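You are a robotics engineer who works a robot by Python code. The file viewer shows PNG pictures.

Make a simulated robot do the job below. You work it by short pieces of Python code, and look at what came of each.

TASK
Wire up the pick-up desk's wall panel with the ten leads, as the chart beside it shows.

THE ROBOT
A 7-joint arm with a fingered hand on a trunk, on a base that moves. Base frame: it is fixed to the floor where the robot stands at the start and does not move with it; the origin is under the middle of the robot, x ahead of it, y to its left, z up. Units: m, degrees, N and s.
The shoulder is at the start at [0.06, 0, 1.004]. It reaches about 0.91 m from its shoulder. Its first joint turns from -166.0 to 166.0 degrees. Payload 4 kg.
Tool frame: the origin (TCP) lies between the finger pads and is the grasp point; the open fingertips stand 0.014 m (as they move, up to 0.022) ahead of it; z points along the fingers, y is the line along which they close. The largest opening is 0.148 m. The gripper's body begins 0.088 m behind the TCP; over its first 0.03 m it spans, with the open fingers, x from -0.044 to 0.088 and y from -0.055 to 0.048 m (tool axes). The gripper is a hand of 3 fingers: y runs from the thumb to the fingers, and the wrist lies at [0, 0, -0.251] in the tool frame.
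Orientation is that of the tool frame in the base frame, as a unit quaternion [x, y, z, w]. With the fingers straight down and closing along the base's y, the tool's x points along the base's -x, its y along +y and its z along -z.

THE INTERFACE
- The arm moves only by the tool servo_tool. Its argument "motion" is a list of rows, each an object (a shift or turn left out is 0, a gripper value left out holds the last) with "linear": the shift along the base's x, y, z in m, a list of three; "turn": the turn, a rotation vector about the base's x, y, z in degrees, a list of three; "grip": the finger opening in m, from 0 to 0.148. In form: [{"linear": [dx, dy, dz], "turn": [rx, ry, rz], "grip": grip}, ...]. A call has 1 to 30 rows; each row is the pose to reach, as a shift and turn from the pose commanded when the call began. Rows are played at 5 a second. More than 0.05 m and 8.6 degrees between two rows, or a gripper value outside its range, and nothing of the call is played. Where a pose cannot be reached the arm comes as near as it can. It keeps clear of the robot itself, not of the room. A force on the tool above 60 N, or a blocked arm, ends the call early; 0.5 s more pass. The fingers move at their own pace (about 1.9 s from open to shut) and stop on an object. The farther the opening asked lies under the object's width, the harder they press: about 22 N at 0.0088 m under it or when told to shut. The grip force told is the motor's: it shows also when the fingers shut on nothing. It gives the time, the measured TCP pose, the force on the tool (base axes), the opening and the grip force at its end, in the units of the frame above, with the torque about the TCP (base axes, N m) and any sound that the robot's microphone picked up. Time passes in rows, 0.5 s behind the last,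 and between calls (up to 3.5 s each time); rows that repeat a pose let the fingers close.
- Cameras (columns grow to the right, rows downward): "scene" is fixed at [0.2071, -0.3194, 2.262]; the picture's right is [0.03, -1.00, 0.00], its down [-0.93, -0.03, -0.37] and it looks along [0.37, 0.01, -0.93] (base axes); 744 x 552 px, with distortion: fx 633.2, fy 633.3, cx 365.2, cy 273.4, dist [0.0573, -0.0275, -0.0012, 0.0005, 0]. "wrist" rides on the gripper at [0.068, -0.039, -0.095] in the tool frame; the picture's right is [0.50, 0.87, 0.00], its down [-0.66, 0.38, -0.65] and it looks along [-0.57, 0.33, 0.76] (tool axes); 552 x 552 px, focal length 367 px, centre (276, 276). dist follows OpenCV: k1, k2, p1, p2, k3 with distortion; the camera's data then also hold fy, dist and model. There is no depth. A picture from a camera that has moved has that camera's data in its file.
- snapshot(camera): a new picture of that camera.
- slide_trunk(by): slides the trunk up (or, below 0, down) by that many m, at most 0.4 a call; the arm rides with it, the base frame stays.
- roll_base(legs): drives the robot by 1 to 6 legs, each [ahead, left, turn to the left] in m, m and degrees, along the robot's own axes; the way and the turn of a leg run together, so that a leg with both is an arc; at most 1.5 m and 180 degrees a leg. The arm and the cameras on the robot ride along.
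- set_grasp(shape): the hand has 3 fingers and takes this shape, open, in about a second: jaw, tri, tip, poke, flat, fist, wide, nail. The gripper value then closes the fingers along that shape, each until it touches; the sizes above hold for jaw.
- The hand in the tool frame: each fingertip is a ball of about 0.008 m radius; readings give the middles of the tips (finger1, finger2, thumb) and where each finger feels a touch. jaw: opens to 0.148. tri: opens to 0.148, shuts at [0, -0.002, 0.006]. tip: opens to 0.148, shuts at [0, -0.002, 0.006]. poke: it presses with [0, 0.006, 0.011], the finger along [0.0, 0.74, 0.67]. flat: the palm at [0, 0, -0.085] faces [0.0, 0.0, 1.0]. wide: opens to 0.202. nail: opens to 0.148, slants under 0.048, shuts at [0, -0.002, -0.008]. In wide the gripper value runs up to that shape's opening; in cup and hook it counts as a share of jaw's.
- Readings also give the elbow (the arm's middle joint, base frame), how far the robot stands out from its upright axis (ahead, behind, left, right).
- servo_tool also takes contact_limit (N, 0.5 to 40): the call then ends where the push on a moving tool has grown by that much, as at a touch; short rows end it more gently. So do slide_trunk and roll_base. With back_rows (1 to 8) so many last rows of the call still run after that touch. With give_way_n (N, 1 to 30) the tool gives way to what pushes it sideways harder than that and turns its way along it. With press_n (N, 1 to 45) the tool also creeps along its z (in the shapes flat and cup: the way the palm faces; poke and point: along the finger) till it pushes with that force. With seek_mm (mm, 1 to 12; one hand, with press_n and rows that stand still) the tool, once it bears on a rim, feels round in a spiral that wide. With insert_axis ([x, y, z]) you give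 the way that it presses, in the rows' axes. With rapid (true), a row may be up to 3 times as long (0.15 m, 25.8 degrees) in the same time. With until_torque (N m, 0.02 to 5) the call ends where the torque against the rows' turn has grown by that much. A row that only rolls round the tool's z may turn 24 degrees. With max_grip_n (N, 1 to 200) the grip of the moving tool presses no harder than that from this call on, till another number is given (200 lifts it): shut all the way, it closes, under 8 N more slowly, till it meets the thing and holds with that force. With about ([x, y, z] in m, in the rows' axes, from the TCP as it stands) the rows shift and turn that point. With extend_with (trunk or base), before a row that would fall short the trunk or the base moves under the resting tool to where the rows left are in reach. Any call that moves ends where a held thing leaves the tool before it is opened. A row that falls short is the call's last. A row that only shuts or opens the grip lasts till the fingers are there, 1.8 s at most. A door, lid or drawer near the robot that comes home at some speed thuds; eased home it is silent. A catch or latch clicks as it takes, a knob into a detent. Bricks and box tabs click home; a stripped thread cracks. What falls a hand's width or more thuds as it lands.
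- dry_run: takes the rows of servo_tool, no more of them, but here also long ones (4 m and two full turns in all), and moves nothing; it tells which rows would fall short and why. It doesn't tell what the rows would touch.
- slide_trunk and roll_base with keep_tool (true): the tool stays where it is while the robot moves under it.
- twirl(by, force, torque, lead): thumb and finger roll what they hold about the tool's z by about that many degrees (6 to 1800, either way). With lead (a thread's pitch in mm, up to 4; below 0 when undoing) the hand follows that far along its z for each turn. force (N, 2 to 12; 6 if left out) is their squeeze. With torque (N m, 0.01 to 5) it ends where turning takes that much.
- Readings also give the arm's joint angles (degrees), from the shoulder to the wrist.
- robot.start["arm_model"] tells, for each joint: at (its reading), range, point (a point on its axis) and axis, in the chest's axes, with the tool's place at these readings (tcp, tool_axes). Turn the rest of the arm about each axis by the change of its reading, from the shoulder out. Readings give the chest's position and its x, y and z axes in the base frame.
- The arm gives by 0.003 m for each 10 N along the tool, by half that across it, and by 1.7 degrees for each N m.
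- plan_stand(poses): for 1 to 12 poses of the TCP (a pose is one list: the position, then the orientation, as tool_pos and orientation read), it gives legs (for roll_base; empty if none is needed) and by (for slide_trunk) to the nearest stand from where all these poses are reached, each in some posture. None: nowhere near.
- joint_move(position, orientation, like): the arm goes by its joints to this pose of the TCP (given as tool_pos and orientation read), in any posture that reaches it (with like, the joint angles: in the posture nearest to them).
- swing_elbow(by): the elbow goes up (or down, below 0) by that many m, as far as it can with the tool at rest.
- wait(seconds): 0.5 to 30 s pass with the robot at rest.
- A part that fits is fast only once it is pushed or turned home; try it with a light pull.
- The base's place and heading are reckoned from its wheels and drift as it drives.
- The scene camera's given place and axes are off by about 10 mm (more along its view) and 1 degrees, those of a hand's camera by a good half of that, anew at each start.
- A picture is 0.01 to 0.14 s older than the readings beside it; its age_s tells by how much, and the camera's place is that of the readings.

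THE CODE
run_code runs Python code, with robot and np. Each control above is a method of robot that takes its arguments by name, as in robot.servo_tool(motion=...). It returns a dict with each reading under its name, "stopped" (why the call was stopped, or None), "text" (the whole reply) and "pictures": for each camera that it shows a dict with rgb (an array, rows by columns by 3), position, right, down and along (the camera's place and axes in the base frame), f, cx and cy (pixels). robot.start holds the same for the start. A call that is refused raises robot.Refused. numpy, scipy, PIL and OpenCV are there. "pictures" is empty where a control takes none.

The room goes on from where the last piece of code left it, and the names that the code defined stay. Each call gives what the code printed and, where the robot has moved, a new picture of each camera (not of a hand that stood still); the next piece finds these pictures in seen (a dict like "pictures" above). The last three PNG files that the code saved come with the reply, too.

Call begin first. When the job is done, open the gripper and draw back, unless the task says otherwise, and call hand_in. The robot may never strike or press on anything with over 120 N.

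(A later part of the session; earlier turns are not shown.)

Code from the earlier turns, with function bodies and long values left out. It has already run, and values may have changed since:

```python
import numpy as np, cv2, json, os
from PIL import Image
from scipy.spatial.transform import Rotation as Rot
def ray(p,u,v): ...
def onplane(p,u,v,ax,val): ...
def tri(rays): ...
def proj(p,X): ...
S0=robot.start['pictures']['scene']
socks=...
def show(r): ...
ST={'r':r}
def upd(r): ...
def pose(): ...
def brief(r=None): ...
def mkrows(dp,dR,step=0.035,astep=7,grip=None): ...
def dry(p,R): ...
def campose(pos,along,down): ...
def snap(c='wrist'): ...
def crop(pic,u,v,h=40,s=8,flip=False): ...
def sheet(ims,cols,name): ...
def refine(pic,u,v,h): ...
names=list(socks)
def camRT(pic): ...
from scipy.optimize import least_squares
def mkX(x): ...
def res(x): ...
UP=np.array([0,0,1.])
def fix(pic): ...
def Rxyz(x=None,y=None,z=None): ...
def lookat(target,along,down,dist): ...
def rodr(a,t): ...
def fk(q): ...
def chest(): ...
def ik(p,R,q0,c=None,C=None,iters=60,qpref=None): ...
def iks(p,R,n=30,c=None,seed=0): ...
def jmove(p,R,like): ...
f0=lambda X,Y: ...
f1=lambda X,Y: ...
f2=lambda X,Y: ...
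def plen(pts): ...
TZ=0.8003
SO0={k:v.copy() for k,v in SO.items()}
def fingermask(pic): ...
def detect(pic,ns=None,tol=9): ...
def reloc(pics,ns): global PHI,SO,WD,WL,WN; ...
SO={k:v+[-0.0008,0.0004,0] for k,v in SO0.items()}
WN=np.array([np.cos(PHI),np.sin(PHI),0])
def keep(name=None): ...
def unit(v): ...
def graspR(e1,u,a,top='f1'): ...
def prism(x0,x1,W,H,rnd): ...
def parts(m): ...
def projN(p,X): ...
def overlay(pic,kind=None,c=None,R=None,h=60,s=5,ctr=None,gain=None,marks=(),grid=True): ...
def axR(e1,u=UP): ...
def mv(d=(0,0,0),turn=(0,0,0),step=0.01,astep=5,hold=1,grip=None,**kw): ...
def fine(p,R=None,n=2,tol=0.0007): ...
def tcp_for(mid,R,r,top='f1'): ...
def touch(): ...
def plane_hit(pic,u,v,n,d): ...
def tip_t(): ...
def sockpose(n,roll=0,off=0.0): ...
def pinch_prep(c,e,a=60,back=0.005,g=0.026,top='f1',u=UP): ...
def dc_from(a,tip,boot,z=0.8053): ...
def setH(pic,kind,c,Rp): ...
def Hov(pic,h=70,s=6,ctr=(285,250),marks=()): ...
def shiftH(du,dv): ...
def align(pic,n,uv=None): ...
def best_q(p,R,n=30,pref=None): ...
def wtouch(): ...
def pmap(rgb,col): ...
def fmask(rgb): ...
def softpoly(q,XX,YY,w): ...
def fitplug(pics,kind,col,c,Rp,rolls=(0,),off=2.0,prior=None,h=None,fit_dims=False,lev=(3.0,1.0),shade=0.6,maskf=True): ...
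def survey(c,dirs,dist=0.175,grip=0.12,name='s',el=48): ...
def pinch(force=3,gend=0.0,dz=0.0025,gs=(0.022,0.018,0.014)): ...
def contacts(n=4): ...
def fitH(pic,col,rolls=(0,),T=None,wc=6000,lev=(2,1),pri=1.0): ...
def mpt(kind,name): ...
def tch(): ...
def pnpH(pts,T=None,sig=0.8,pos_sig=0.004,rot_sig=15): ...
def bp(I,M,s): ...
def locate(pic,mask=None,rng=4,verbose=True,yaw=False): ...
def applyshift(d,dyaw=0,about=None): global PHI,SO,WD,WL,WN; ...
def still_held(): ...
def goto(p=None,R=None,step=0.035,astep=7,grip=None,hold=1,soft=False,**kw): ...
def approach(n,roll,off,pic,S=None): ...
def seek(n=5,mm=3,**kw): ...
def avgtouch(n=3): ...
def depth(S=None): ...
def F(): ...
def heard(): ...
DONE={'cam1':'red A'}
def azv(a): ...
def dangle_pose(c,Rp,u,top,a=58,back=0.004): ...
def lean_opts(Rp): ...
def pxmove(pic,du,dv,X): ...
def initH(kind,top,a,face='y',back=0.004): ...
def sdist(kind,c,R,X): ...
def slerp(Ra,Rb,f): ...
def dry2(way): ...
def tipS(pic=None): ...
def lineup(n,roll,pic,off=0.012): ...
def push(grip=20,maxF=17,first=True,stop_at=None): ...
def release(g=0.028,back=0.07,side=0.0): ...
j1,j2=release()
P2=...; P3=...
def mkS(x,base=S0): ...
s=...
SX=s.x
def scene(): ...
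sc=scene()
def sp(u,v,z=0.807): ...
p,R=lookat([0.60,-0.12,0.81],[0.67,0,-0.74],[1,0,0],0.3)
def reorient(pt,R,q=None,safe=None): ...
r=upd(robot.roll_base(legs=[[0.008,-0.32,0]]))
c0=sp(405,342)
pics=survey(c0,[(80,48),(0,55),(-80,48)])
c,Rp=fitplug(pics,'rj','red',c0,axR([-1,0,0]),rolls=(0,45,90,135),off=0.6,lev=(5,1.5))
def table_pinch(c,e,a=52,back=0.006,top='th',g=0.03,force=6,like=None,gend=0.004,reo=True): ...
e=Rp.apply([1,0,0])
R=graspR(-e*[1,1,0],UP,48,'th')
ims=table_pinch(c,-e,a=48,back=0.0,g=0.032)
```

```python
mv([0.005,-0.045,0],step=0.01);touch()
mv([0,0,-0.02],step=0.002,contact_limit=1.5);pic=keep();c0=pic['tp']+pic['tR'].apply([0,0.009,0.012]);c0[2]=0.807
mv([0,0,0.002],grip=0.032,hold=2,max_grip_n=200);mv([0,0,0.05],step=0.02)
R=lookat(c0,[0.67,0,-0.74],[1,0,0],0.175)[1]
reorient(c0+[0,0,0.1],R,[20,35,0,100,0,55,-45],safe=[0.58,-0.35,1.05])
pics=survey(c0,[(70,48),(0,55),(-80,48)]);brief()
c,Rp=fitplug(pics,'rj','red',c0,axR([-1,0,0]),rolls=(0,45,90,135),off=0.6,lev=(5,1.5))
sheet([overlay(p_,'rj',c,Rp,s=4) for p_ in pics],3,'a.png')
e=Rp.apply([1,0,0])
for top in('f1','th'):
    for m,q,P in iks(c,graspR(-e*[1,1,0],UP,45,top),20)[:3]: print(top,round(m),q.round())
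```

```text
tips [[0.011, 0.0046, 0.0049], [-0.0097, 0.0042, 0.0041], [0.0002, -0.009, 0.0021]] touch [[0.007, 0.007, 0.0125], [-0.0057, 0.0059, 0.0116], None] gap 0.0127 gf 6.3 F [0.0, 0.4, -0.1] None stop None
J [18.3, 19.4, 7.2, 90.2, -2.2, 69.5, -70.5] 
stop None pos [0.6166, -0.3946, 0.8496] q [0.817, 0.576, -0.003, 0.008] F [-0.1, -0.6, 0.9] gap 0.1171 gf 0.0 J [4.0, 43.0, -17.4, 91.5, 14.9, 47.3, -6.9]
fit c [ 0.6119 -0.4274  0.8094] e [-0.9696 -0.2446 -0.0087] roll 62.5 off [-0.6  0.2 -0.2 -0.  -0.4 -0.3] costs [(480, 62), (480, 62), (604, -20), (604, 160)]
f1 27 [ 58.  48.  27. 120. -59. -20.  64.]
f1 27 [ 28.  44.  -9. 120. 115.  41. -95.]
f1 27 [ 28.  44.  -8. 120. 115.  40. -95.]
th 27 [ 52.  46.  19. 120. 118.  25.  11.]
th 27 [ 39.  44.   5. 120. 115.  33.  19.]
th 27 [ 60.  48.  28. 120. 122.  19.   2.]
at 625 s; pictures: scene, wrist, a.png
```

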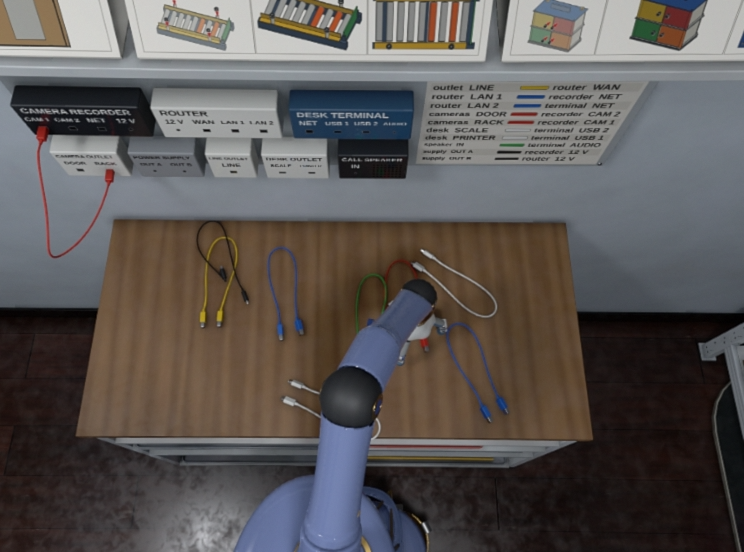

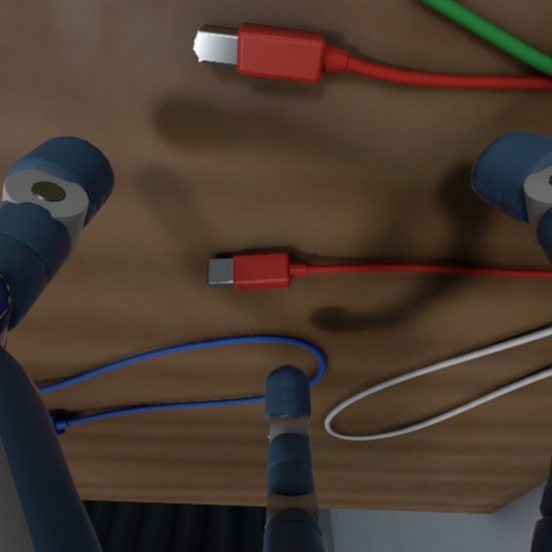

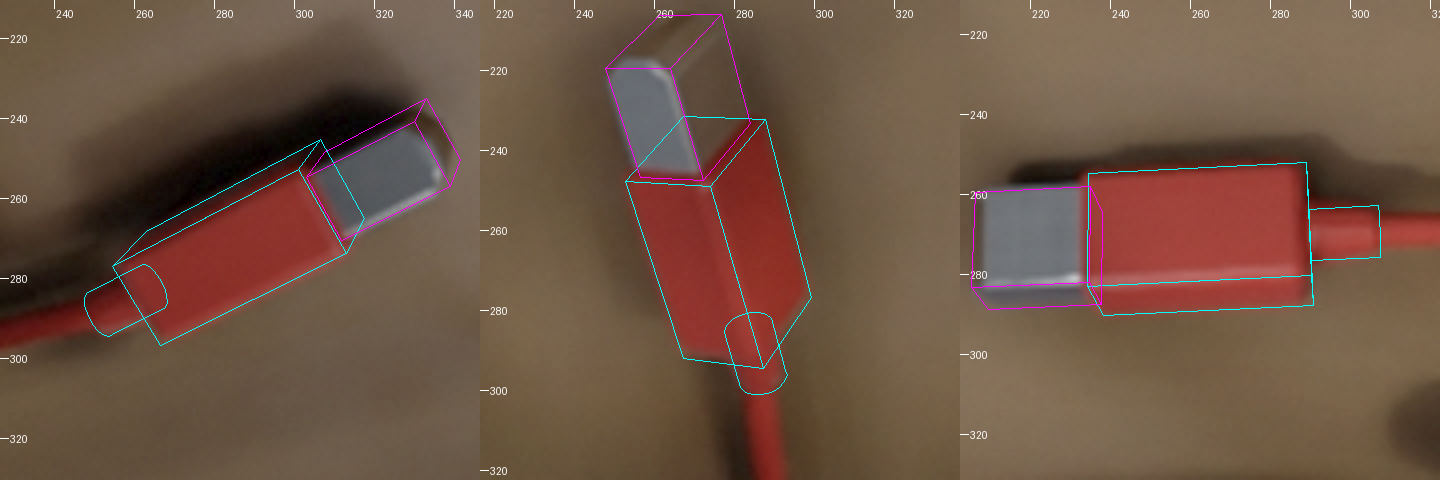

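```python
def reorient(pt,R,q=None,safe=None):
    ps=np.array([min(pt[0],0.6),pt[1],max(0.96,min(pt[2],1.2))]) if safe is None else np.array(safe)
    if q is None: q=best_q(pt,R)
    p0,R0=pose()
    if p0[2]<0.95: goto(p0+[0,0,0.96-p0[2]])
    p0=pose()[0]
    if p0[0]>0.64: goto([0.62,p0[1],min(p0[2],1.2)],soft=True)
    qs,e,_=ik(ps,R,q)
    r=jmove(ps,R,qs);print('J',r['joint angles'],r['stopped'] or '')
ims=table_pinch(c,-e,a=45,back=0.0,g=0.032,top='f1',like=[58,48,27,120,-59,-20,64]);brief()
ok=len(tch())>=2 and max(t[2] for t in tch())<0.0085
print(ok)
if ok:
    goto([0.66,-0.42,1.0],None,step=0.02,hold=0);s1=snap('scene')
    goto([0.66,-0.40,1.16],None,step=0.015,hold=0);s2=snap('scene')
    goto([0.62,-0.38,1.33],None,step=0.015);touch();brief()
    sheet([crop(s_,400,300,120,2) for s_ in (s1,s2)]+[overlay(ims[2],ctr=(290,260),h=60,s=4)],3,'a.png')
```

```text
J [69.1, 24.4, 38.2, 122.7, -109.3, -19.9, 124.6] 
tips [[0.0214, 0.0118, 0.0063], [-0.0208, 0.0117, 0.0057], [0.0008, -0.0227, 0.0062]] touch [None, None, [-0.0053, -0.0251, 0.0145]] gap 0.0319 gf 0.0 F [0.6, -0.5, 1.5] None stop stopped in row 9: the force on the tool changed by as much as was asked; the commanded pose now lies on the row's line, as far along as the tool got
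tips [[0.0066, 0.0039, 0.0019], [-0.0086, 0.0072, 0.0037], [-0.0006, -0.0148, 0.0048]] touch [None, [-0.0072, 0.0021, 0.0041], [-0.0012, -0.0103, 0.0043]] gap 0.0158 gf 6.1 F [-0.3, 0.2, 0.1] [-0.15, -0.24, -0.21] stop None
[ 0.6165 -0.4316  0.8129]
[ 0.6126 -0.4184  0.812 ]
tips [[0.0066, 0.0039, 0.0019], [-0.0097, 0.0066, 0.0053], [-0.0006, -0.0148, 0.0048]] touch [None, [-0.0074, 0.0014, 0.0037], [-0.0027, -0.0105, 0.0058]] gap 0.0152 gf 5.8 F [-0.5, -0.2, 0.7] None stop None
stop None pos [0.6164, -0.426, 0.8318] q [0.855, 0.347, 0.381, 0.054] F [-0.5, -0.2, 0.7] gap 0.0152 gf 5.8 J [60.3, 45.0, 30.3, 120.6, -60.7, -17.8, 66.6]
True
tips [[0.0066, 0.0036, 0.0024], [-0.0103, 0.0056, 0.0048], [-0.0002, -0.0163, 0.0055]] touch [None, [-0.007, 0.001, 0.0049], [-0.0031, -0.0103, 0.0062]] gap 0.0132 gf 6.3 F [-0.8, -0.4, 0.1] None stop None
stop None pos [0.6188, -0.3776, 1.3315] q [0.855, 0.345, 0.383, 0.051] F [-0.8, -0.4, 0.1] gap 0.0132 gf 6.3 J [86.4, 39.6, 113.0, 74.0, -38.9, 71.6, 57.6]
at 646 s; pictures: scene, wrist, a.png
```

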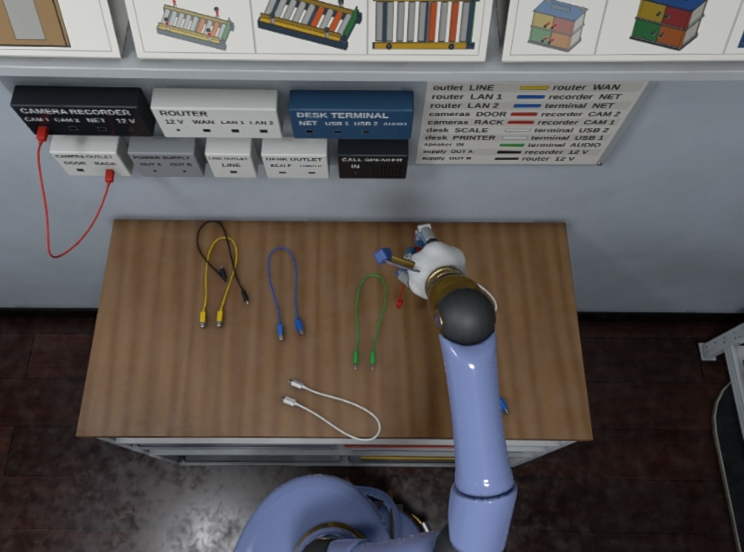

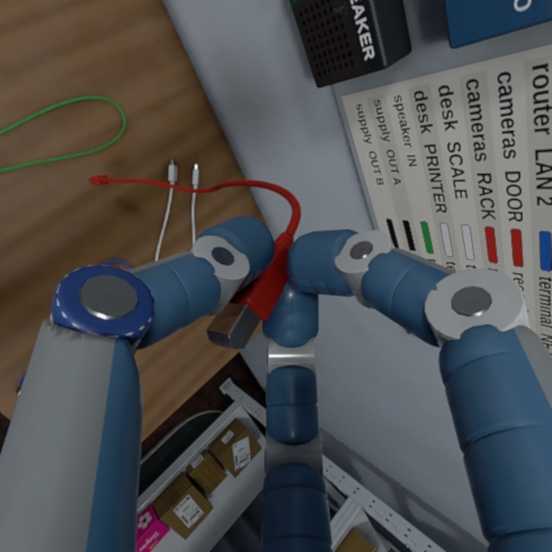

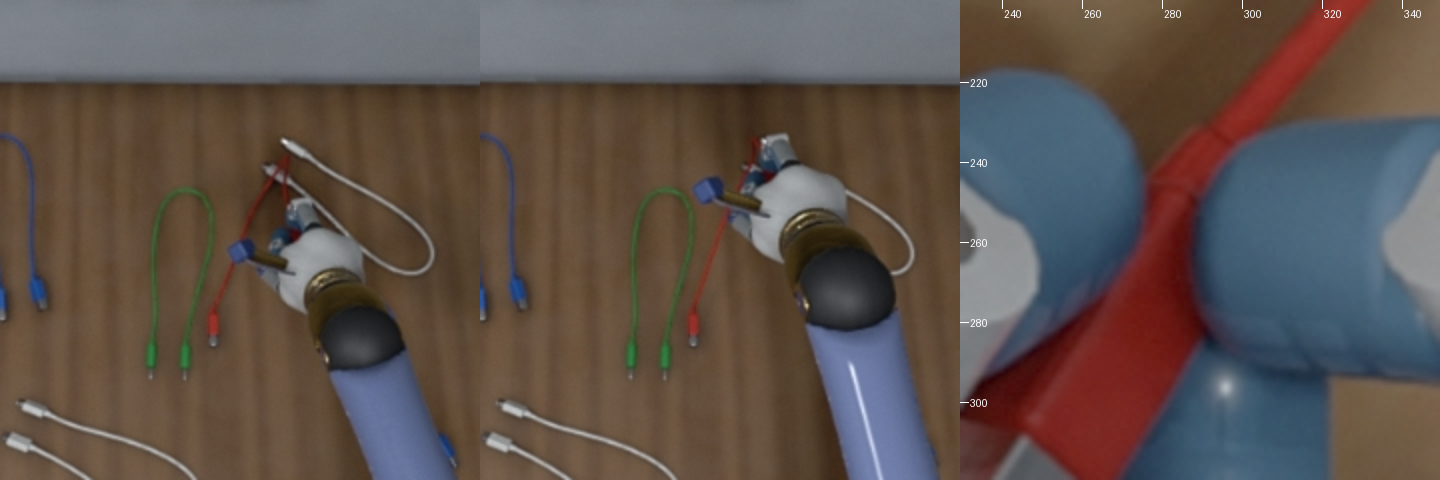

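```python
names="upd pose brief touch tch wtouch avgtouch F heard goto mv fine dry dry2 slerp jmove reorient best_q ik iks fk campose lookat keep snap scene sp ray onplane plane_hit tri proj projN crop sheet overlay Hov axR unit azv graspR tcp_for survey fitplug pmap dc_from pinch_prep pinch table_pinch setH initH shiftH tip_t pnpH sockpose approach align locate applyshift lineup push tipS depth seek release dangle_pose lean_opts pxmove".split()
sc=scene(); w=keep()
Image.fromarray(sc['rgb']).resize((1488,1104),Image.BICUBIC).save('sc.png'); Image.fromarray(w['rgb']).save('w.png')
```

```text
at 650 s; pictures: sc.png, w.png
```

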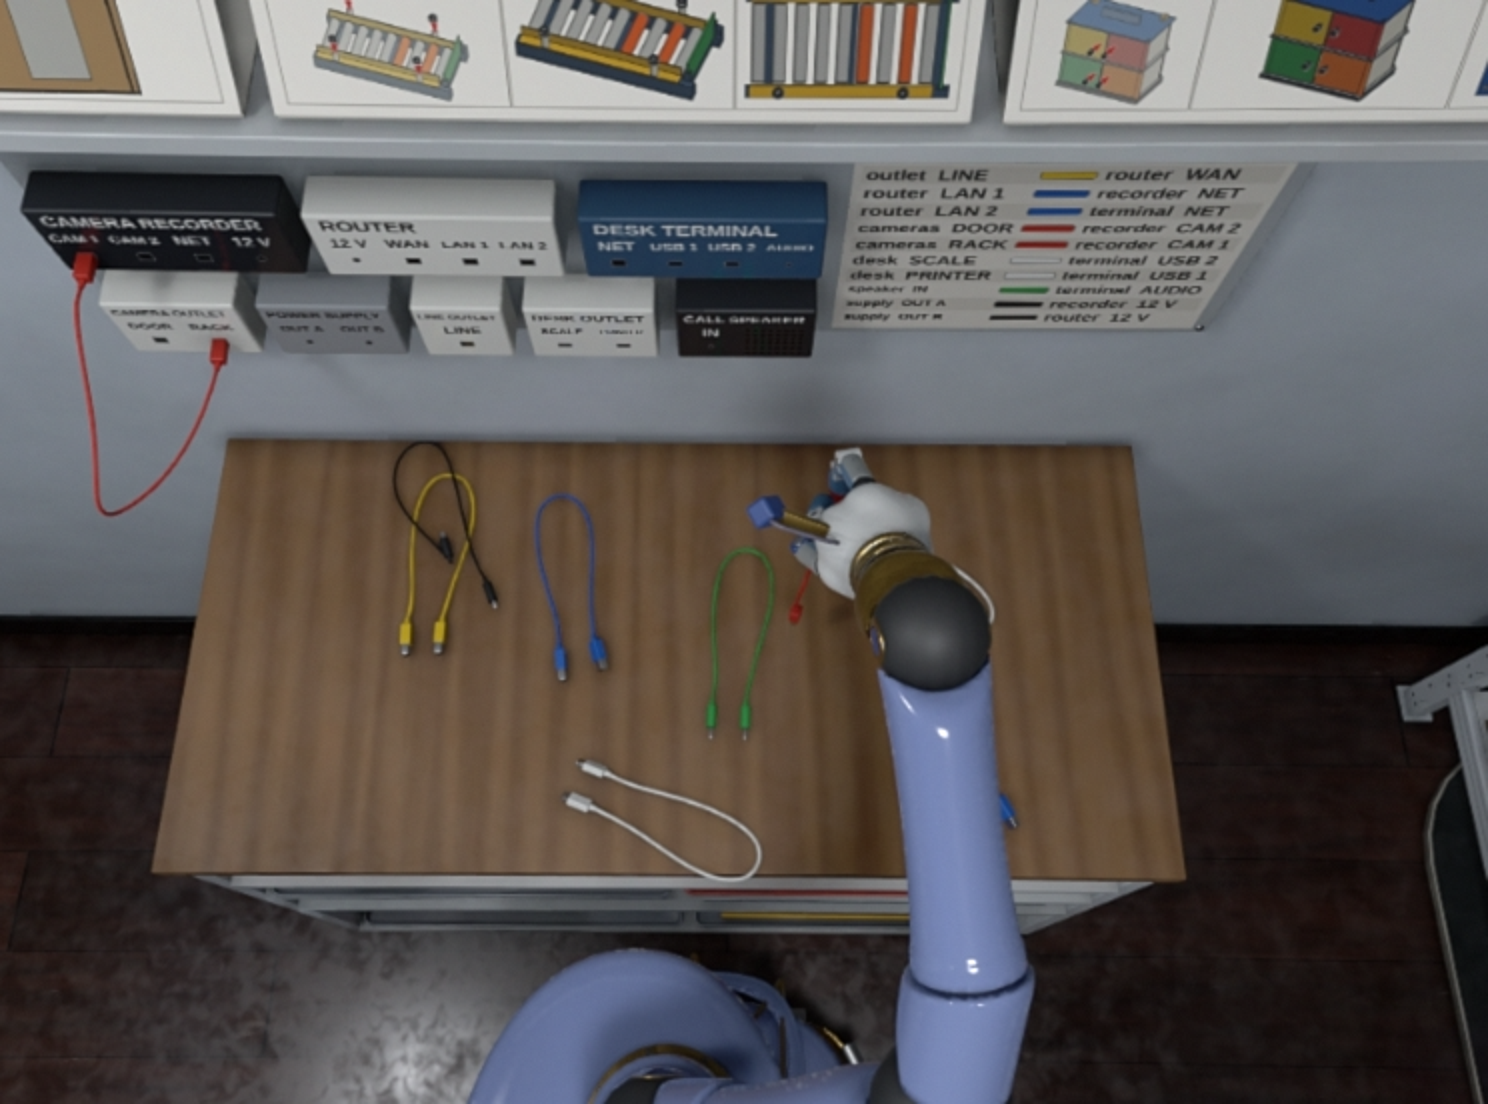

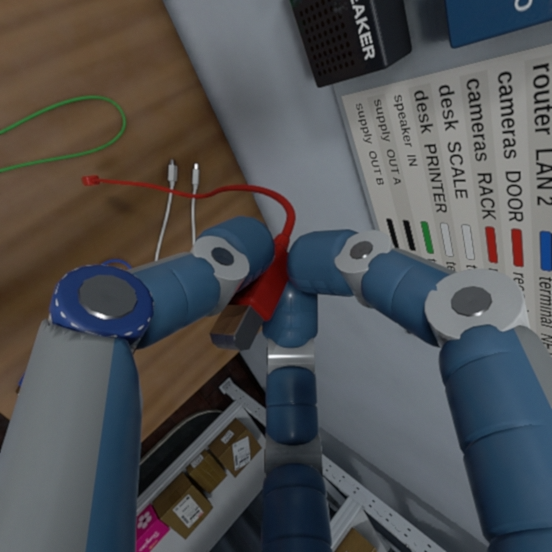

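```python
p,R=pose()
goto([0.53,-0.33,1.335],Rot.from_rotvec([0,0,np.radians(20)])*R,step=0.02,astep=4);touch()
r=upd(robot.roll_base(legs=[[0,0.28,0]]));brief();touch();print([l for l in r['text'].split('\n') if 'base' in l.lower()][:4])
Rl=graspR(azv(90),UP,45,'f1')
print(dry2([(np.array([0.53,0.19,1.335]),Rl),(np.array([0.53,0.17,1.2]),Rl),(np.array([0.53,-0.02,0.83]),Rl)]))
```

```text
tips [[0.0066, 0.0036, 0.0024], [-0.0103, 0.0056, 0.0048], [-0.0002, -0.0163, 0.0055]] touch [None, [-0.0083, 0.0003, 0.0059], [-0.0033, -0.0101, 0.0063]] gap 0.014 gf 5.9 F [0.3, 0.2, -0.5] None stop None
stop None pos [0.5277, -0.0531, 1.3348] q [0.781, 0.491, 0.386, -0.015] F [-0.4, -0.6, -0.3] gap 0.0151 gf 5.7 J [94.9, 48.2, 129.6, 82.8, -32.7, 79.5, 47.2]
tips [[0.0066, 0.0036, 0.0024], [-0.0103, 0.0056, 0.0048], [-0.0001, -0.0142, 0.0049]] touch [None, [-0.0086, 0.0003, 0.0052], [-0.0031, -0.0103, 0.0052]] gap 0.0151 gf 5.7 F [-0.4, -0.6, -0.3] None stop None
[]
every row is in reach
at 654 s; pictures: scene, wrist
```

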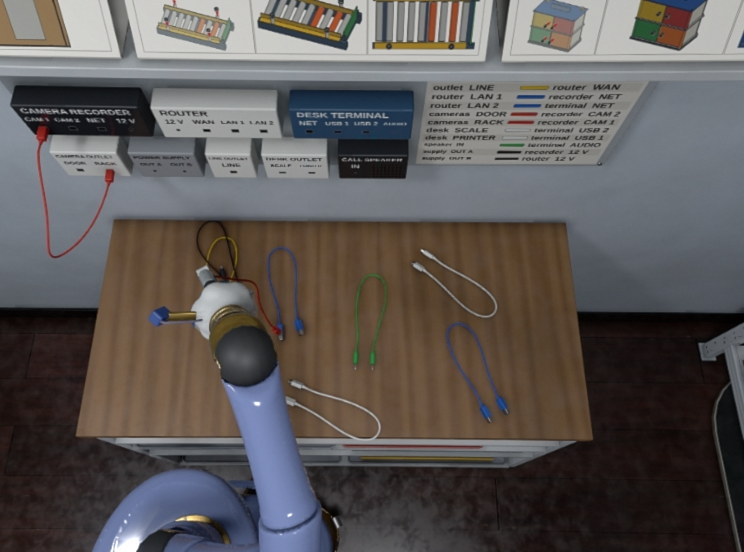

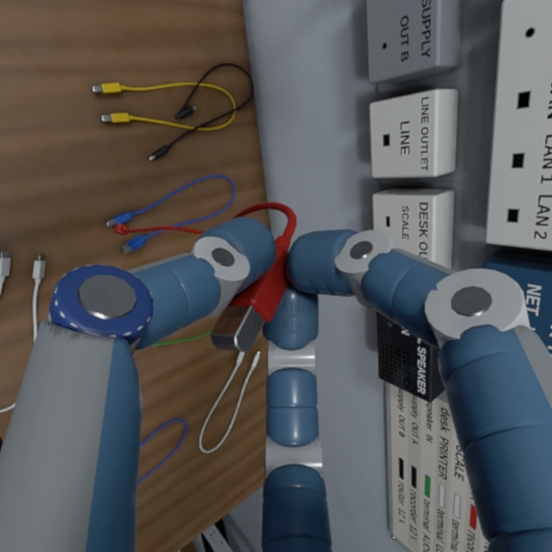

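```python
goto([0.52,0.15,1.335],Rl,step=0.02,astep=4);touch();brief()
a=keep();sc=scene()
```

```text
tips [[0.0066, 0.0036, 0.0024], [-0.0104, 0.0074, 0.0052], [-0.0001, -0.0142, 0.0049]] touch [None, [-0.0084, 0.0024, 0.0052], [-0.004, -0.0088, 0.005]] gap 0.0154 gf 6.4 F [-0.3, 0.0, -0.7] None stop None
stop None pos [0.5207, 0.1494, 1.3366] q [0.461, 0.8, 0.332, -0.194] F [-0.3, 0.0, -0.7] gap 0.0154 gf 6.4 J [50.1, 50.0, 118.7, 63.2, -23.1, 96.5, 20.0]
at 660 s; pictures: scene, wrist
```

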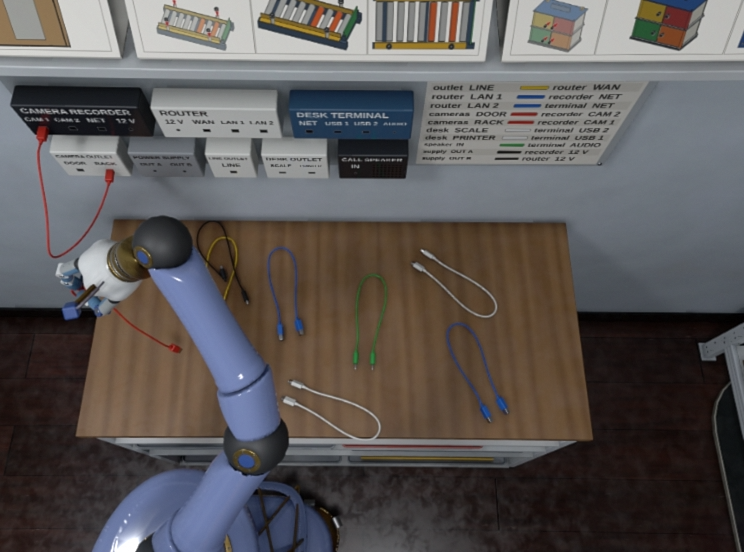

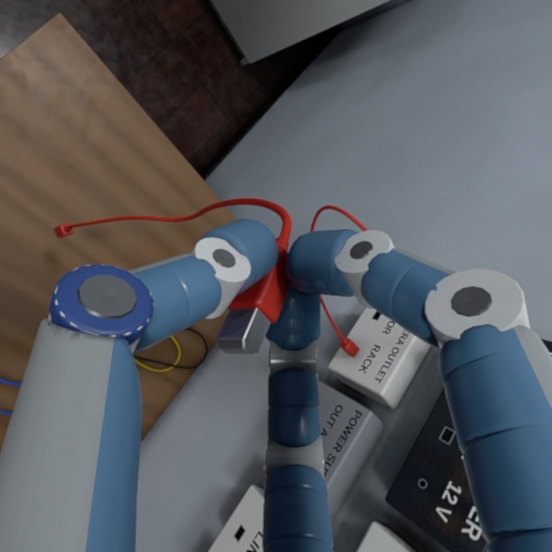

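```python
X,e_=tri([ray(a,63,231),ray(sc,176,349)]);print(X,e_)
goto([0.52,0.19,1.30],step=0.015);goto([0.53,0.15,1.20],step=0.015);touch()
a=keep();sc=scene()
```

```text
[0.5424 0.1309 0.8754] [2.1210716159422806e-05, 2.1210716159430148e-05]
tips [[0.0066, 0.0036, 0.0024], [-0.0095, 0.0062, 0.0049], [-0.0001, -0.0142, 0.0049]] touch [None, [-0.0071, 0.0009, 0.0044], [-0.0027, -0.0098, 0.0054]] gap 0.0146 gf 5.6 F [-0.1, 0.2, -0.4] None stop None
at 667 s; pictures: scene, wrist
```

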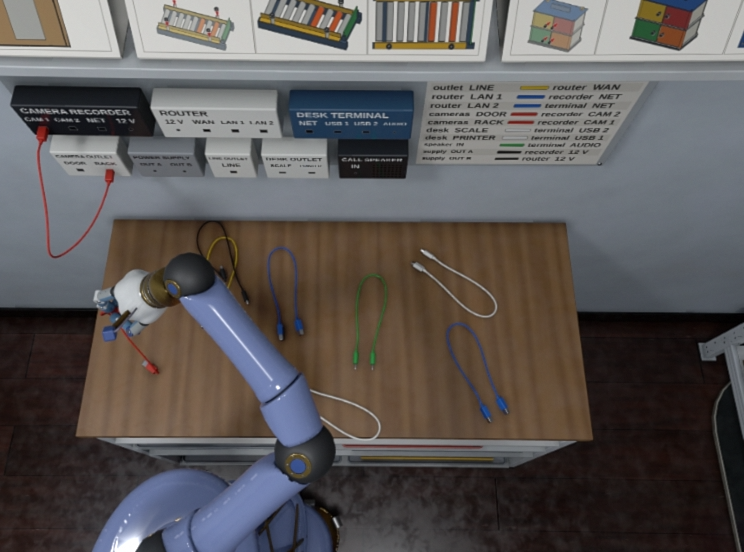

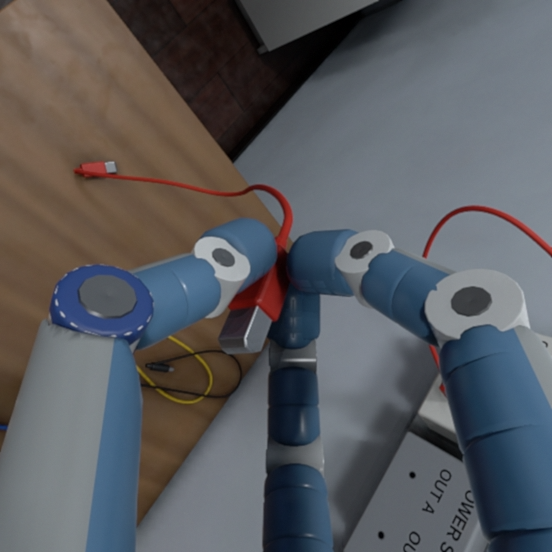

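```python
goto([0.53,0.06,1.05],step=0.02);a=keep();sc=scene()
print(sp(*[153,369]))
goto([0.53,0.03,0.95],step=0.02);touch()
```

```text
[0.5095 0.1978 0.807 ]
tips [[0.0066, 0.0036, 0.0024], [-0.0108, 0.0062, 0.0051], [-0.0003, -0.0151, 0.0052]] touch [None, [-0.0075, 0.001, 0.0054], [-0.003, -0.0098, 0.0055]] gap 0.0152 gf 6.2 F [0.9, 0.6, 0.2] None stop None
at 672 s; pictures: scene, wrist
```

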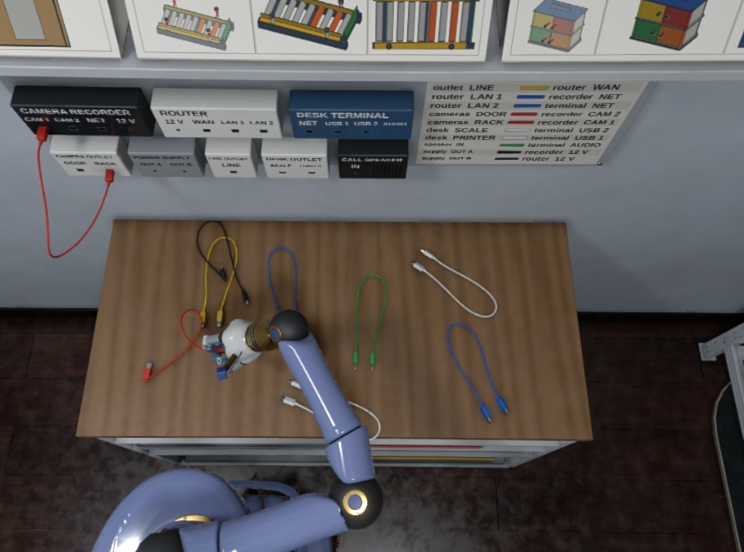

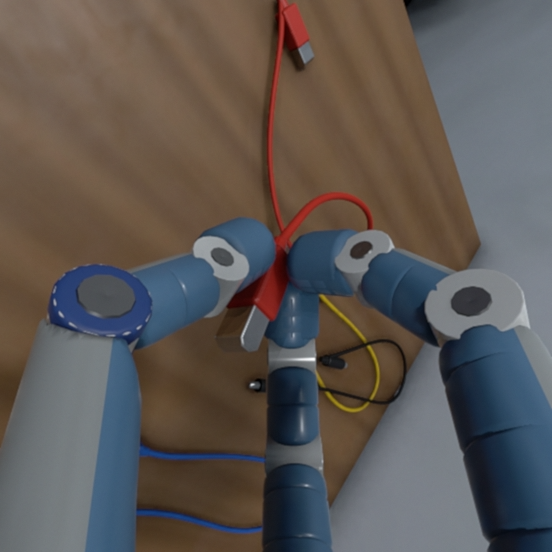

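```python
goto([0.535,-0.06,0.90],step=0.015);touch()
```

```text
tips [[0.0066, 0.0036, 0.0024], [-0.0108, 0.0062, 0.0051], [-0.0003, -0.0151, 0.0052]] touch [None, [-0.0066, 0.0013, 0.0042], [-0.0033, -0.0099, 0.0043]] gap 0.0152 gf 6.0 F [-0.2, 0.0, -0.3] None stop None
at 673 s; pictures: scene, wrist
```

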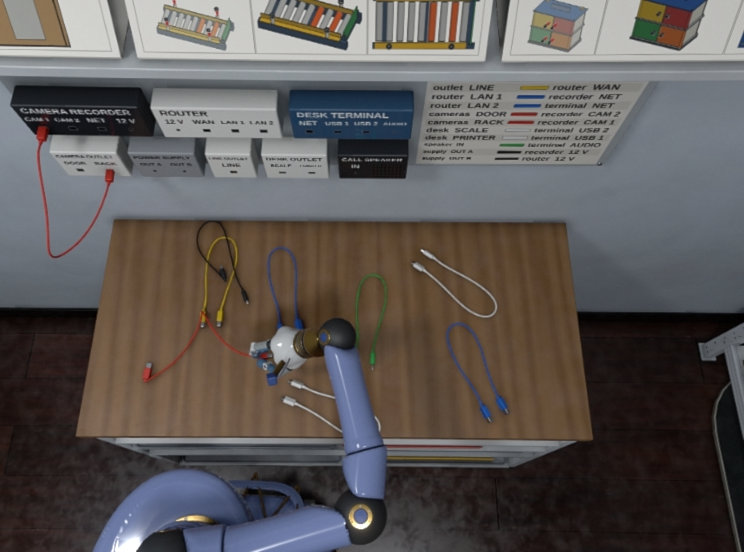

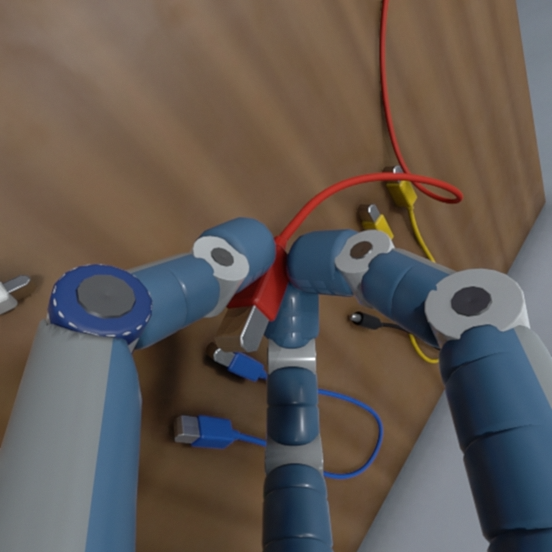

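```python
goto([0.52,-0.23,0.88],step=0.015);touch();s1=scene()
goto([0.47,-0.15,0.87],step=0.015);goto([0.47,-0.03,0.86],step=0.015);touch()
Image.fromarray(s1['rgb']).save('s1.png')
```

```text
tips [[0.0066, 0.0036, 0.0024], [-0.0108, 0.0062, 0.0051], [-0.0003, -0.0151, 0.0052]] touch [None, [-0.0081, 0.001, 0.0059], [-0.0028, -0.0106, 0.0051]] gap 0.0152 gf 5.9 F [0.8, -0.1, 0.5] None stop None
tips [[0.0066, 0.0036, 0.0024], [-0.0108, 0.0062, 0.0051], [-0.0003, -0.0151, 0.0052]] touch [None, [-0.0079, 0.0008, 0.0045], [-0.003, -0.0098, 0.0049]] gap 0.0152 gf 6.0 F [0.4, -0.2, -0.3] None stop None
at 680 s; pictures: scene, wrist, s1.png
```

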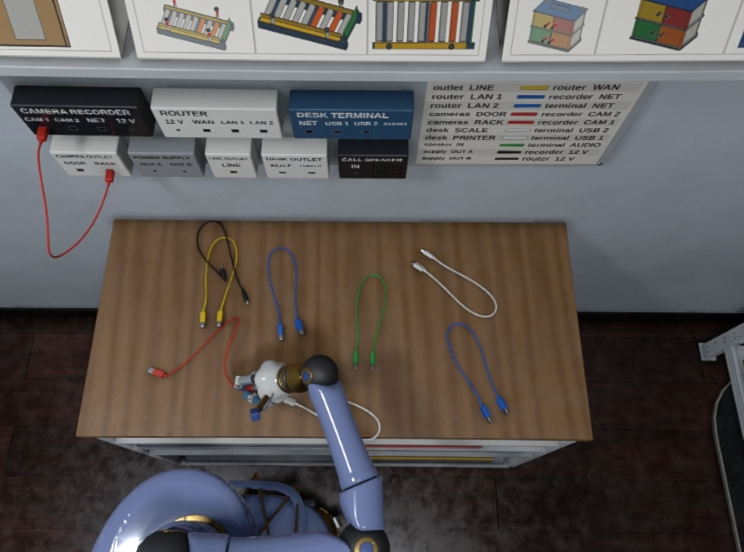

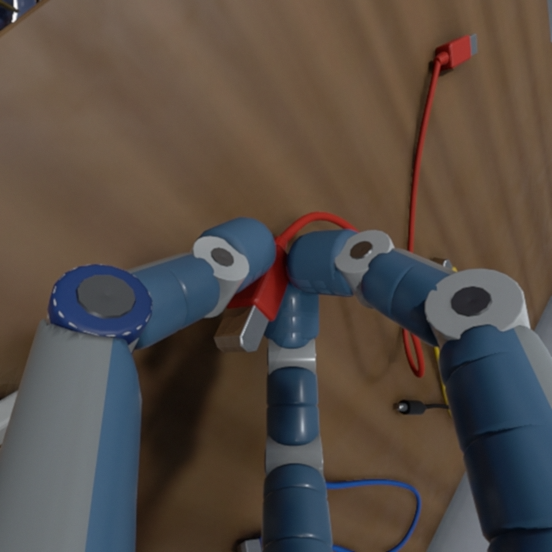

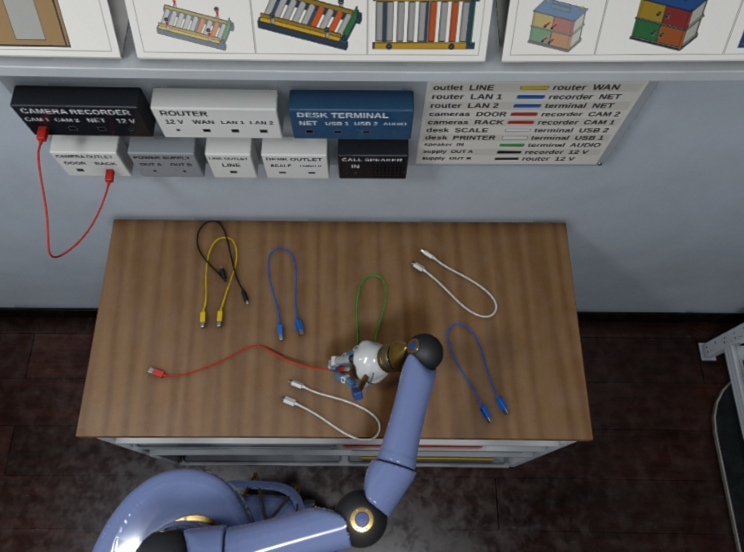

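```python
goto([0.54,-0.075,0.85],step=0.015)
goto([0.54,-0.075,0.826],step=0.008)
r=mv([0,0,-0.025],step=0.002,contact_limit=1.5);touch();print(pose()[0])
upd(robot.servo_tool(motion=[{'grip':g} for g in (0.012,0.016,0.02,0.026,0.03,0.03)],max_grip_n=200));touch()
mv([0,0,0.08],step=0.01);
```

```text
tips [[0.0066, 0.0036, 0.0024], [-0.0108, 0.0062, 0.0051], [-0.0003, -0.0151, 0.0052]] touch [None, [-0.0071, 0.001, 0.0045], [-0.0025, -0.011, 0.0048]] gap 0.0153 gf 5.8 F [-0.1, 0.1, 0.2] None stop stopped in row 5: the force on the tool changed by as much as was asked; the commanded pose now lies on the row's line, as far along as the tool got
[ 0.5409 -0.0755  0.8212]
tips [[0.0189, 0.0121, 0.0055], [-0.0195, 0.0106, 0.0055], [0.0006, -0.0234, 0.0051]] touch [None, None, [-0.0051, -0.0231, 0.0143]] gap 0.0306 gf 0.1 F [-0.1, -0.7, 0.9] [-0.08, -0.22, 0.48] stop None
at 689 s; pictures: scene, wrist
```

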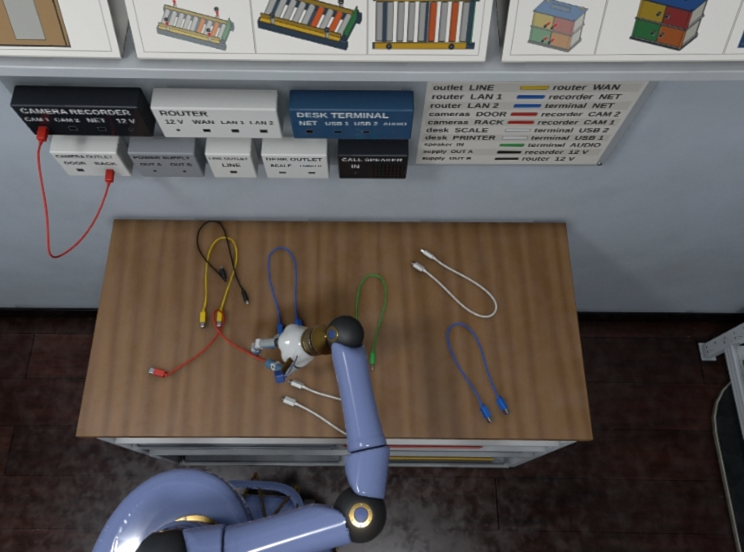

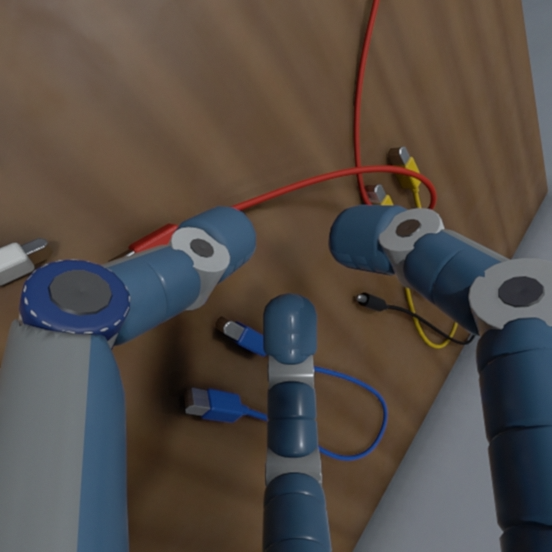

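```python
c0=np.array([0.525,-0.08,0.807])
mv([0,0,0.05],grip=0.12,step=0.02)
P=survey(c0,[(80,55),(25,55),(-20,55)],dist=0.19)
sheet([overlay(p,ctr=proj(p,c0),h=90,s=3) for p in P],3,'a.png');brief()
```

```text
stop None pos [0.4916, -0.0614, 0.8644] q [0.42, 0.906, -0.003, -0.053] F [-0.2, -1.3, 0.2] gap 0.1186 gf 0.1 J [71.3, 72.2, 86.2, 116.6, -70.0, 81.4, 2.9]
at 700 s; pictures: scene, wrist, a.png
```

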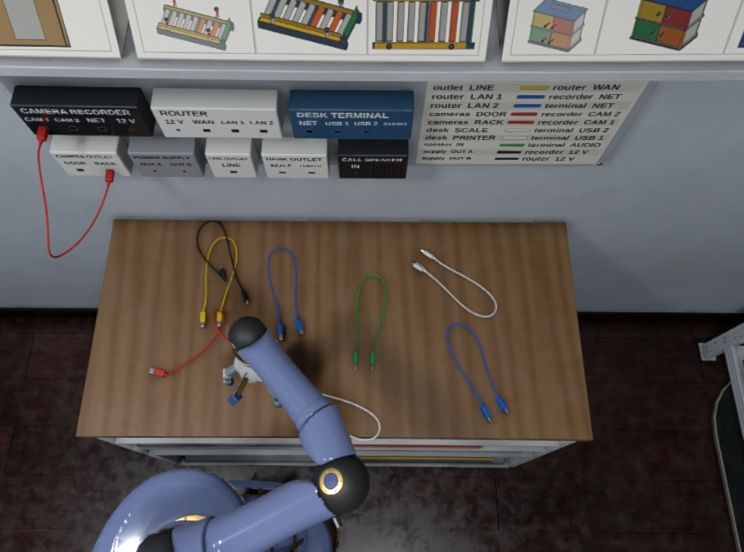

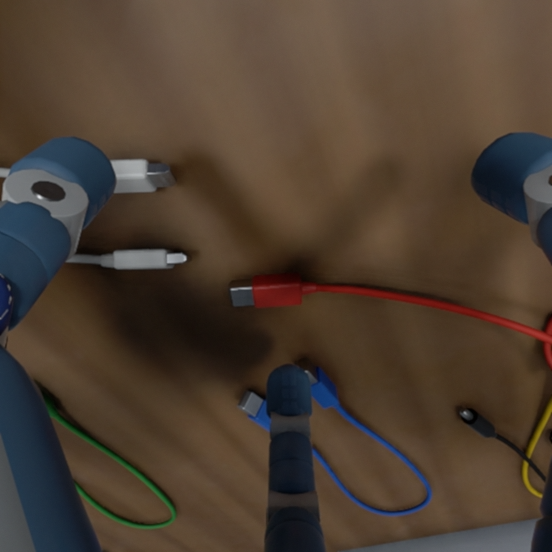

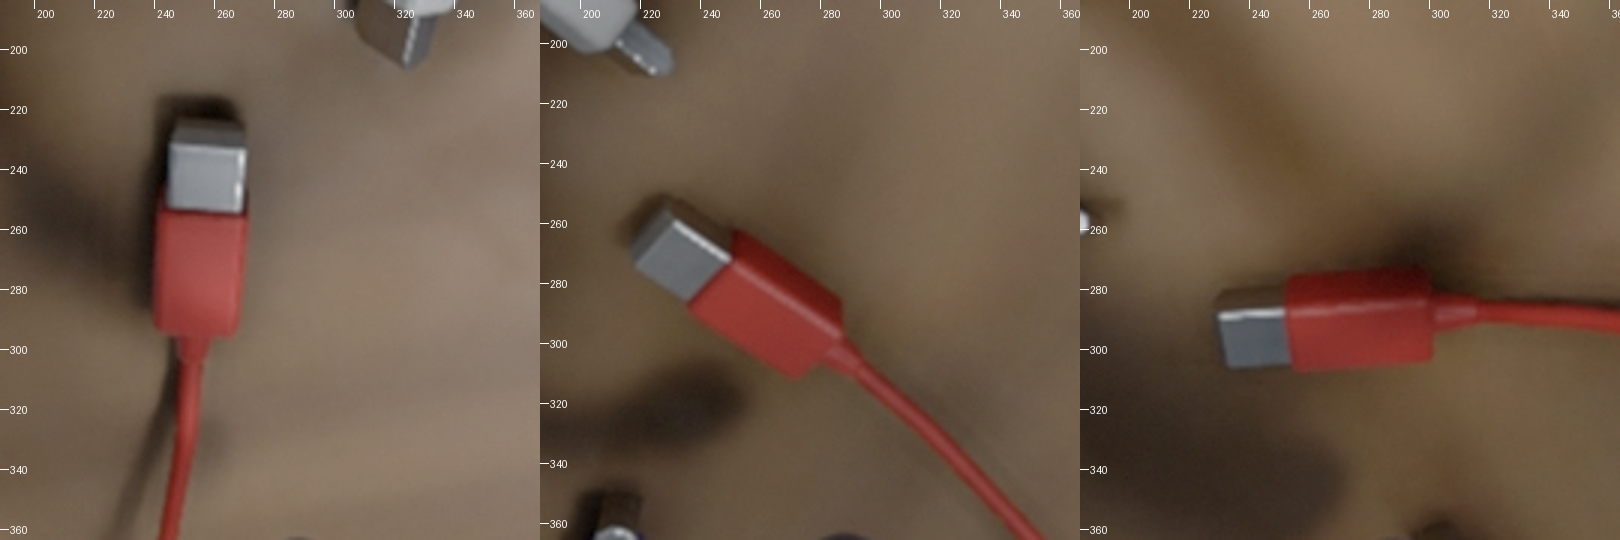

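```python
A=onplane(P[0],258,232,2,TZ+0.0094);B=onplane(P[0],254,290,2,TZ+0.0108);e=unit((A-B)*[1,1,0]);c=B+e*0.0125;c[2]=TZ+0.0054
c,Rp=fitplug(P,'rj','red',c,axR(e),off=1.0)
sheet([overlay(p,'rj',c,Rp,h=60,s=4) for p in P],3,'a.png')
e=Rp.apply([1,0,0]);print(np.degrees(np.arctan2(e[1],e[0])))
Rg=graspR(e*[1,1,0],UP,52,'th')
for l in iks(c+[0,0,0.01],Rg,30)[:8]: print(round(l[0]),l[1].round(0))
print(ST['r']['text'])
```

```text
fit c [ 0.5367 -0.0824  0.8052] e [-0.2547 -0.9665 -0.0328] roll 7.9 off [-1.3  0.2 -0.2 -0.5  0.2 -1.1] costs [(384, 8)]
-104.76494629654255
48 [ -9.  53.   0.  99. -51.  67. -27.]
48 [-12.  53.  -4.  99. -48.  65. -29.]
48 [-39.  62. -39.  99. -15.  52. -53.]
48 [-12.  53.  -3.  99. -49.  65. -28.]
48 [-19.  54. -12.  99. -42.  61. -33.]
48 [-24.  55. -19.  99. -36.  58. -37.]
48 [-46.  69. -50.  99.   0.  51. -65.]
42 [ -1.  54.  12.  99. -58.  73. -22.]
time: 700.3
tool_pos: [0.4916, -0.0614, 0.8644]
orientation: [0.42, 0.906, -0.003, -0.053]
contact_force: [-0.2, -1.3, 0.2]
mean force: [0.12, -0.39, -0.41]
torque: [-0.04, -0.01, -0.01]
finger_gap: 0.1186
gripper_force: 0.1
shape: jaw
fingertips: [[0.0592, 0.0328, 0.0058], [-0.0586, 0.0338, 0.0058], [-0.0007, -0.0682, 0.0062]]
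joint angles: [71.3, 72.2, 86.2, 116.6, -70.0, 81.4, 2.9]
elbow: [0.2622, -0.2679, 1.169]
joints allow a turn about the tool's z of: [280.0, -180.0]
trunk travel left (down, up): [-0.503, 0.087]
robot x, y, heading: [0.0629, 0.0219, 0.9]
stands out: [0.514, 0.331, 0.308, 0.372]
chest position: [0.0614, 0.0227, 1.0673]
chest axes: [[0.9999, 0.0132, -0.0002], [-0.0132, 0.9999, -0.0001], [0.0002, 0.0001, 1.0]]
at 700 s; pictures: a.png
```

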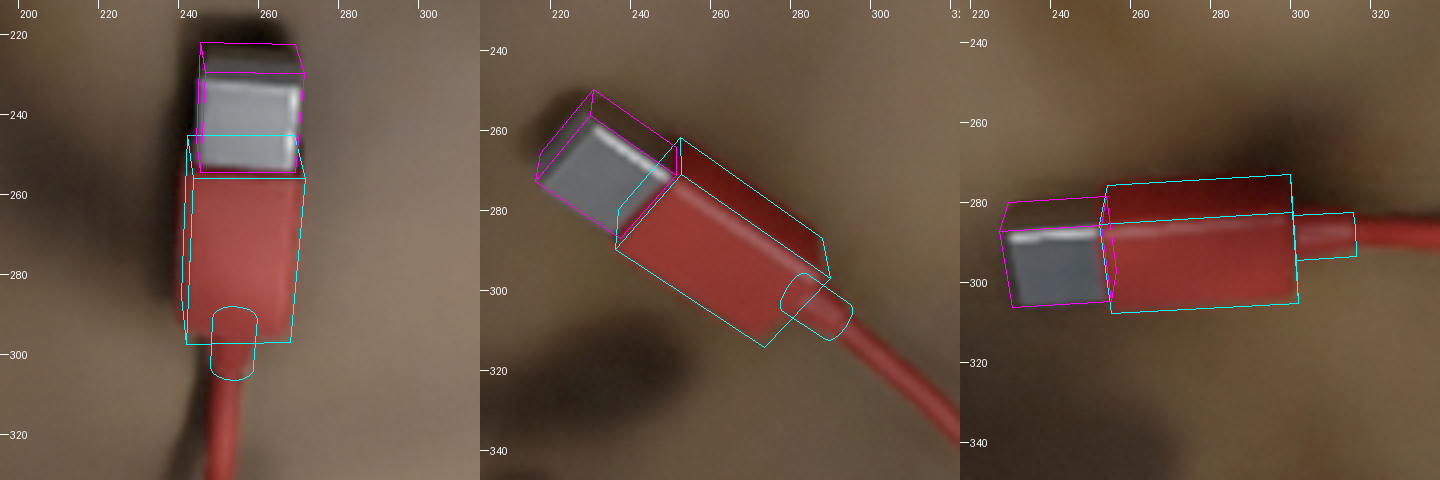

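```python
goto(pose()[0]+[0,0,0.12])
i1,i2,i3=table_pinch(c,e,a=52,top='th',like=[-19,54,-12,99,-42,61,-33])
sheet([overlay(p,'rj',c,Rp,h=90,s=3,ctr=(285,250)) for p in (i1,i2,i3)],3,'a.png')
```

```text
J [-18.6, 36.1, -10.9, 99.9, -41.1, 75.2, -43.7] 
tips [[0.0196, 0.011, 0.006], [-0.0206, 0.0112, 0.0061], [-0.0004, -0.0232, 0.006]] touch [[0.0223, 0.018, 0.0106], [-0.0234, 0.0177, 0.0118], None] gap 0.0291 gf 0.0 F [0.1, -0.4, 1.5] None stop stopped in row 11: the force on the tool changed by as much as was asked; the commanded pose now lies on the row's line, as far along as the tool got
tips [[0.0129, 0.0051, 0.0034], [-0.0141, 0.006, 0.0039], [-0.0003, -0.014, 0.0042]] touch [[0.0072, 0.0055, 0.0042], [-0.0084, 0.0064, 0.004], None] gap 0.0211 gf 6.0 F [0.5, 0.7, -0.2] [0.48, -0.12, -0.33] stop None
[ 0.5309 -0.0768  0.812 ]
[ 0.5461 -0.0801  0.8114]
tips [[0.0129, 0.0051, 0.0034], [-0.0141, 0.006, 0.0039], [-0.0003, -0.014, 0.0042]] touch [[0.0075, 0.0046, 0.0043], [-0.0081, 0.0056, 0.0044], None] gap 0.0211 gf 6.0 F [0.5, 0.1, -0.2] None stop None
at 728 s; pictures: scene, wrist, a.png
```

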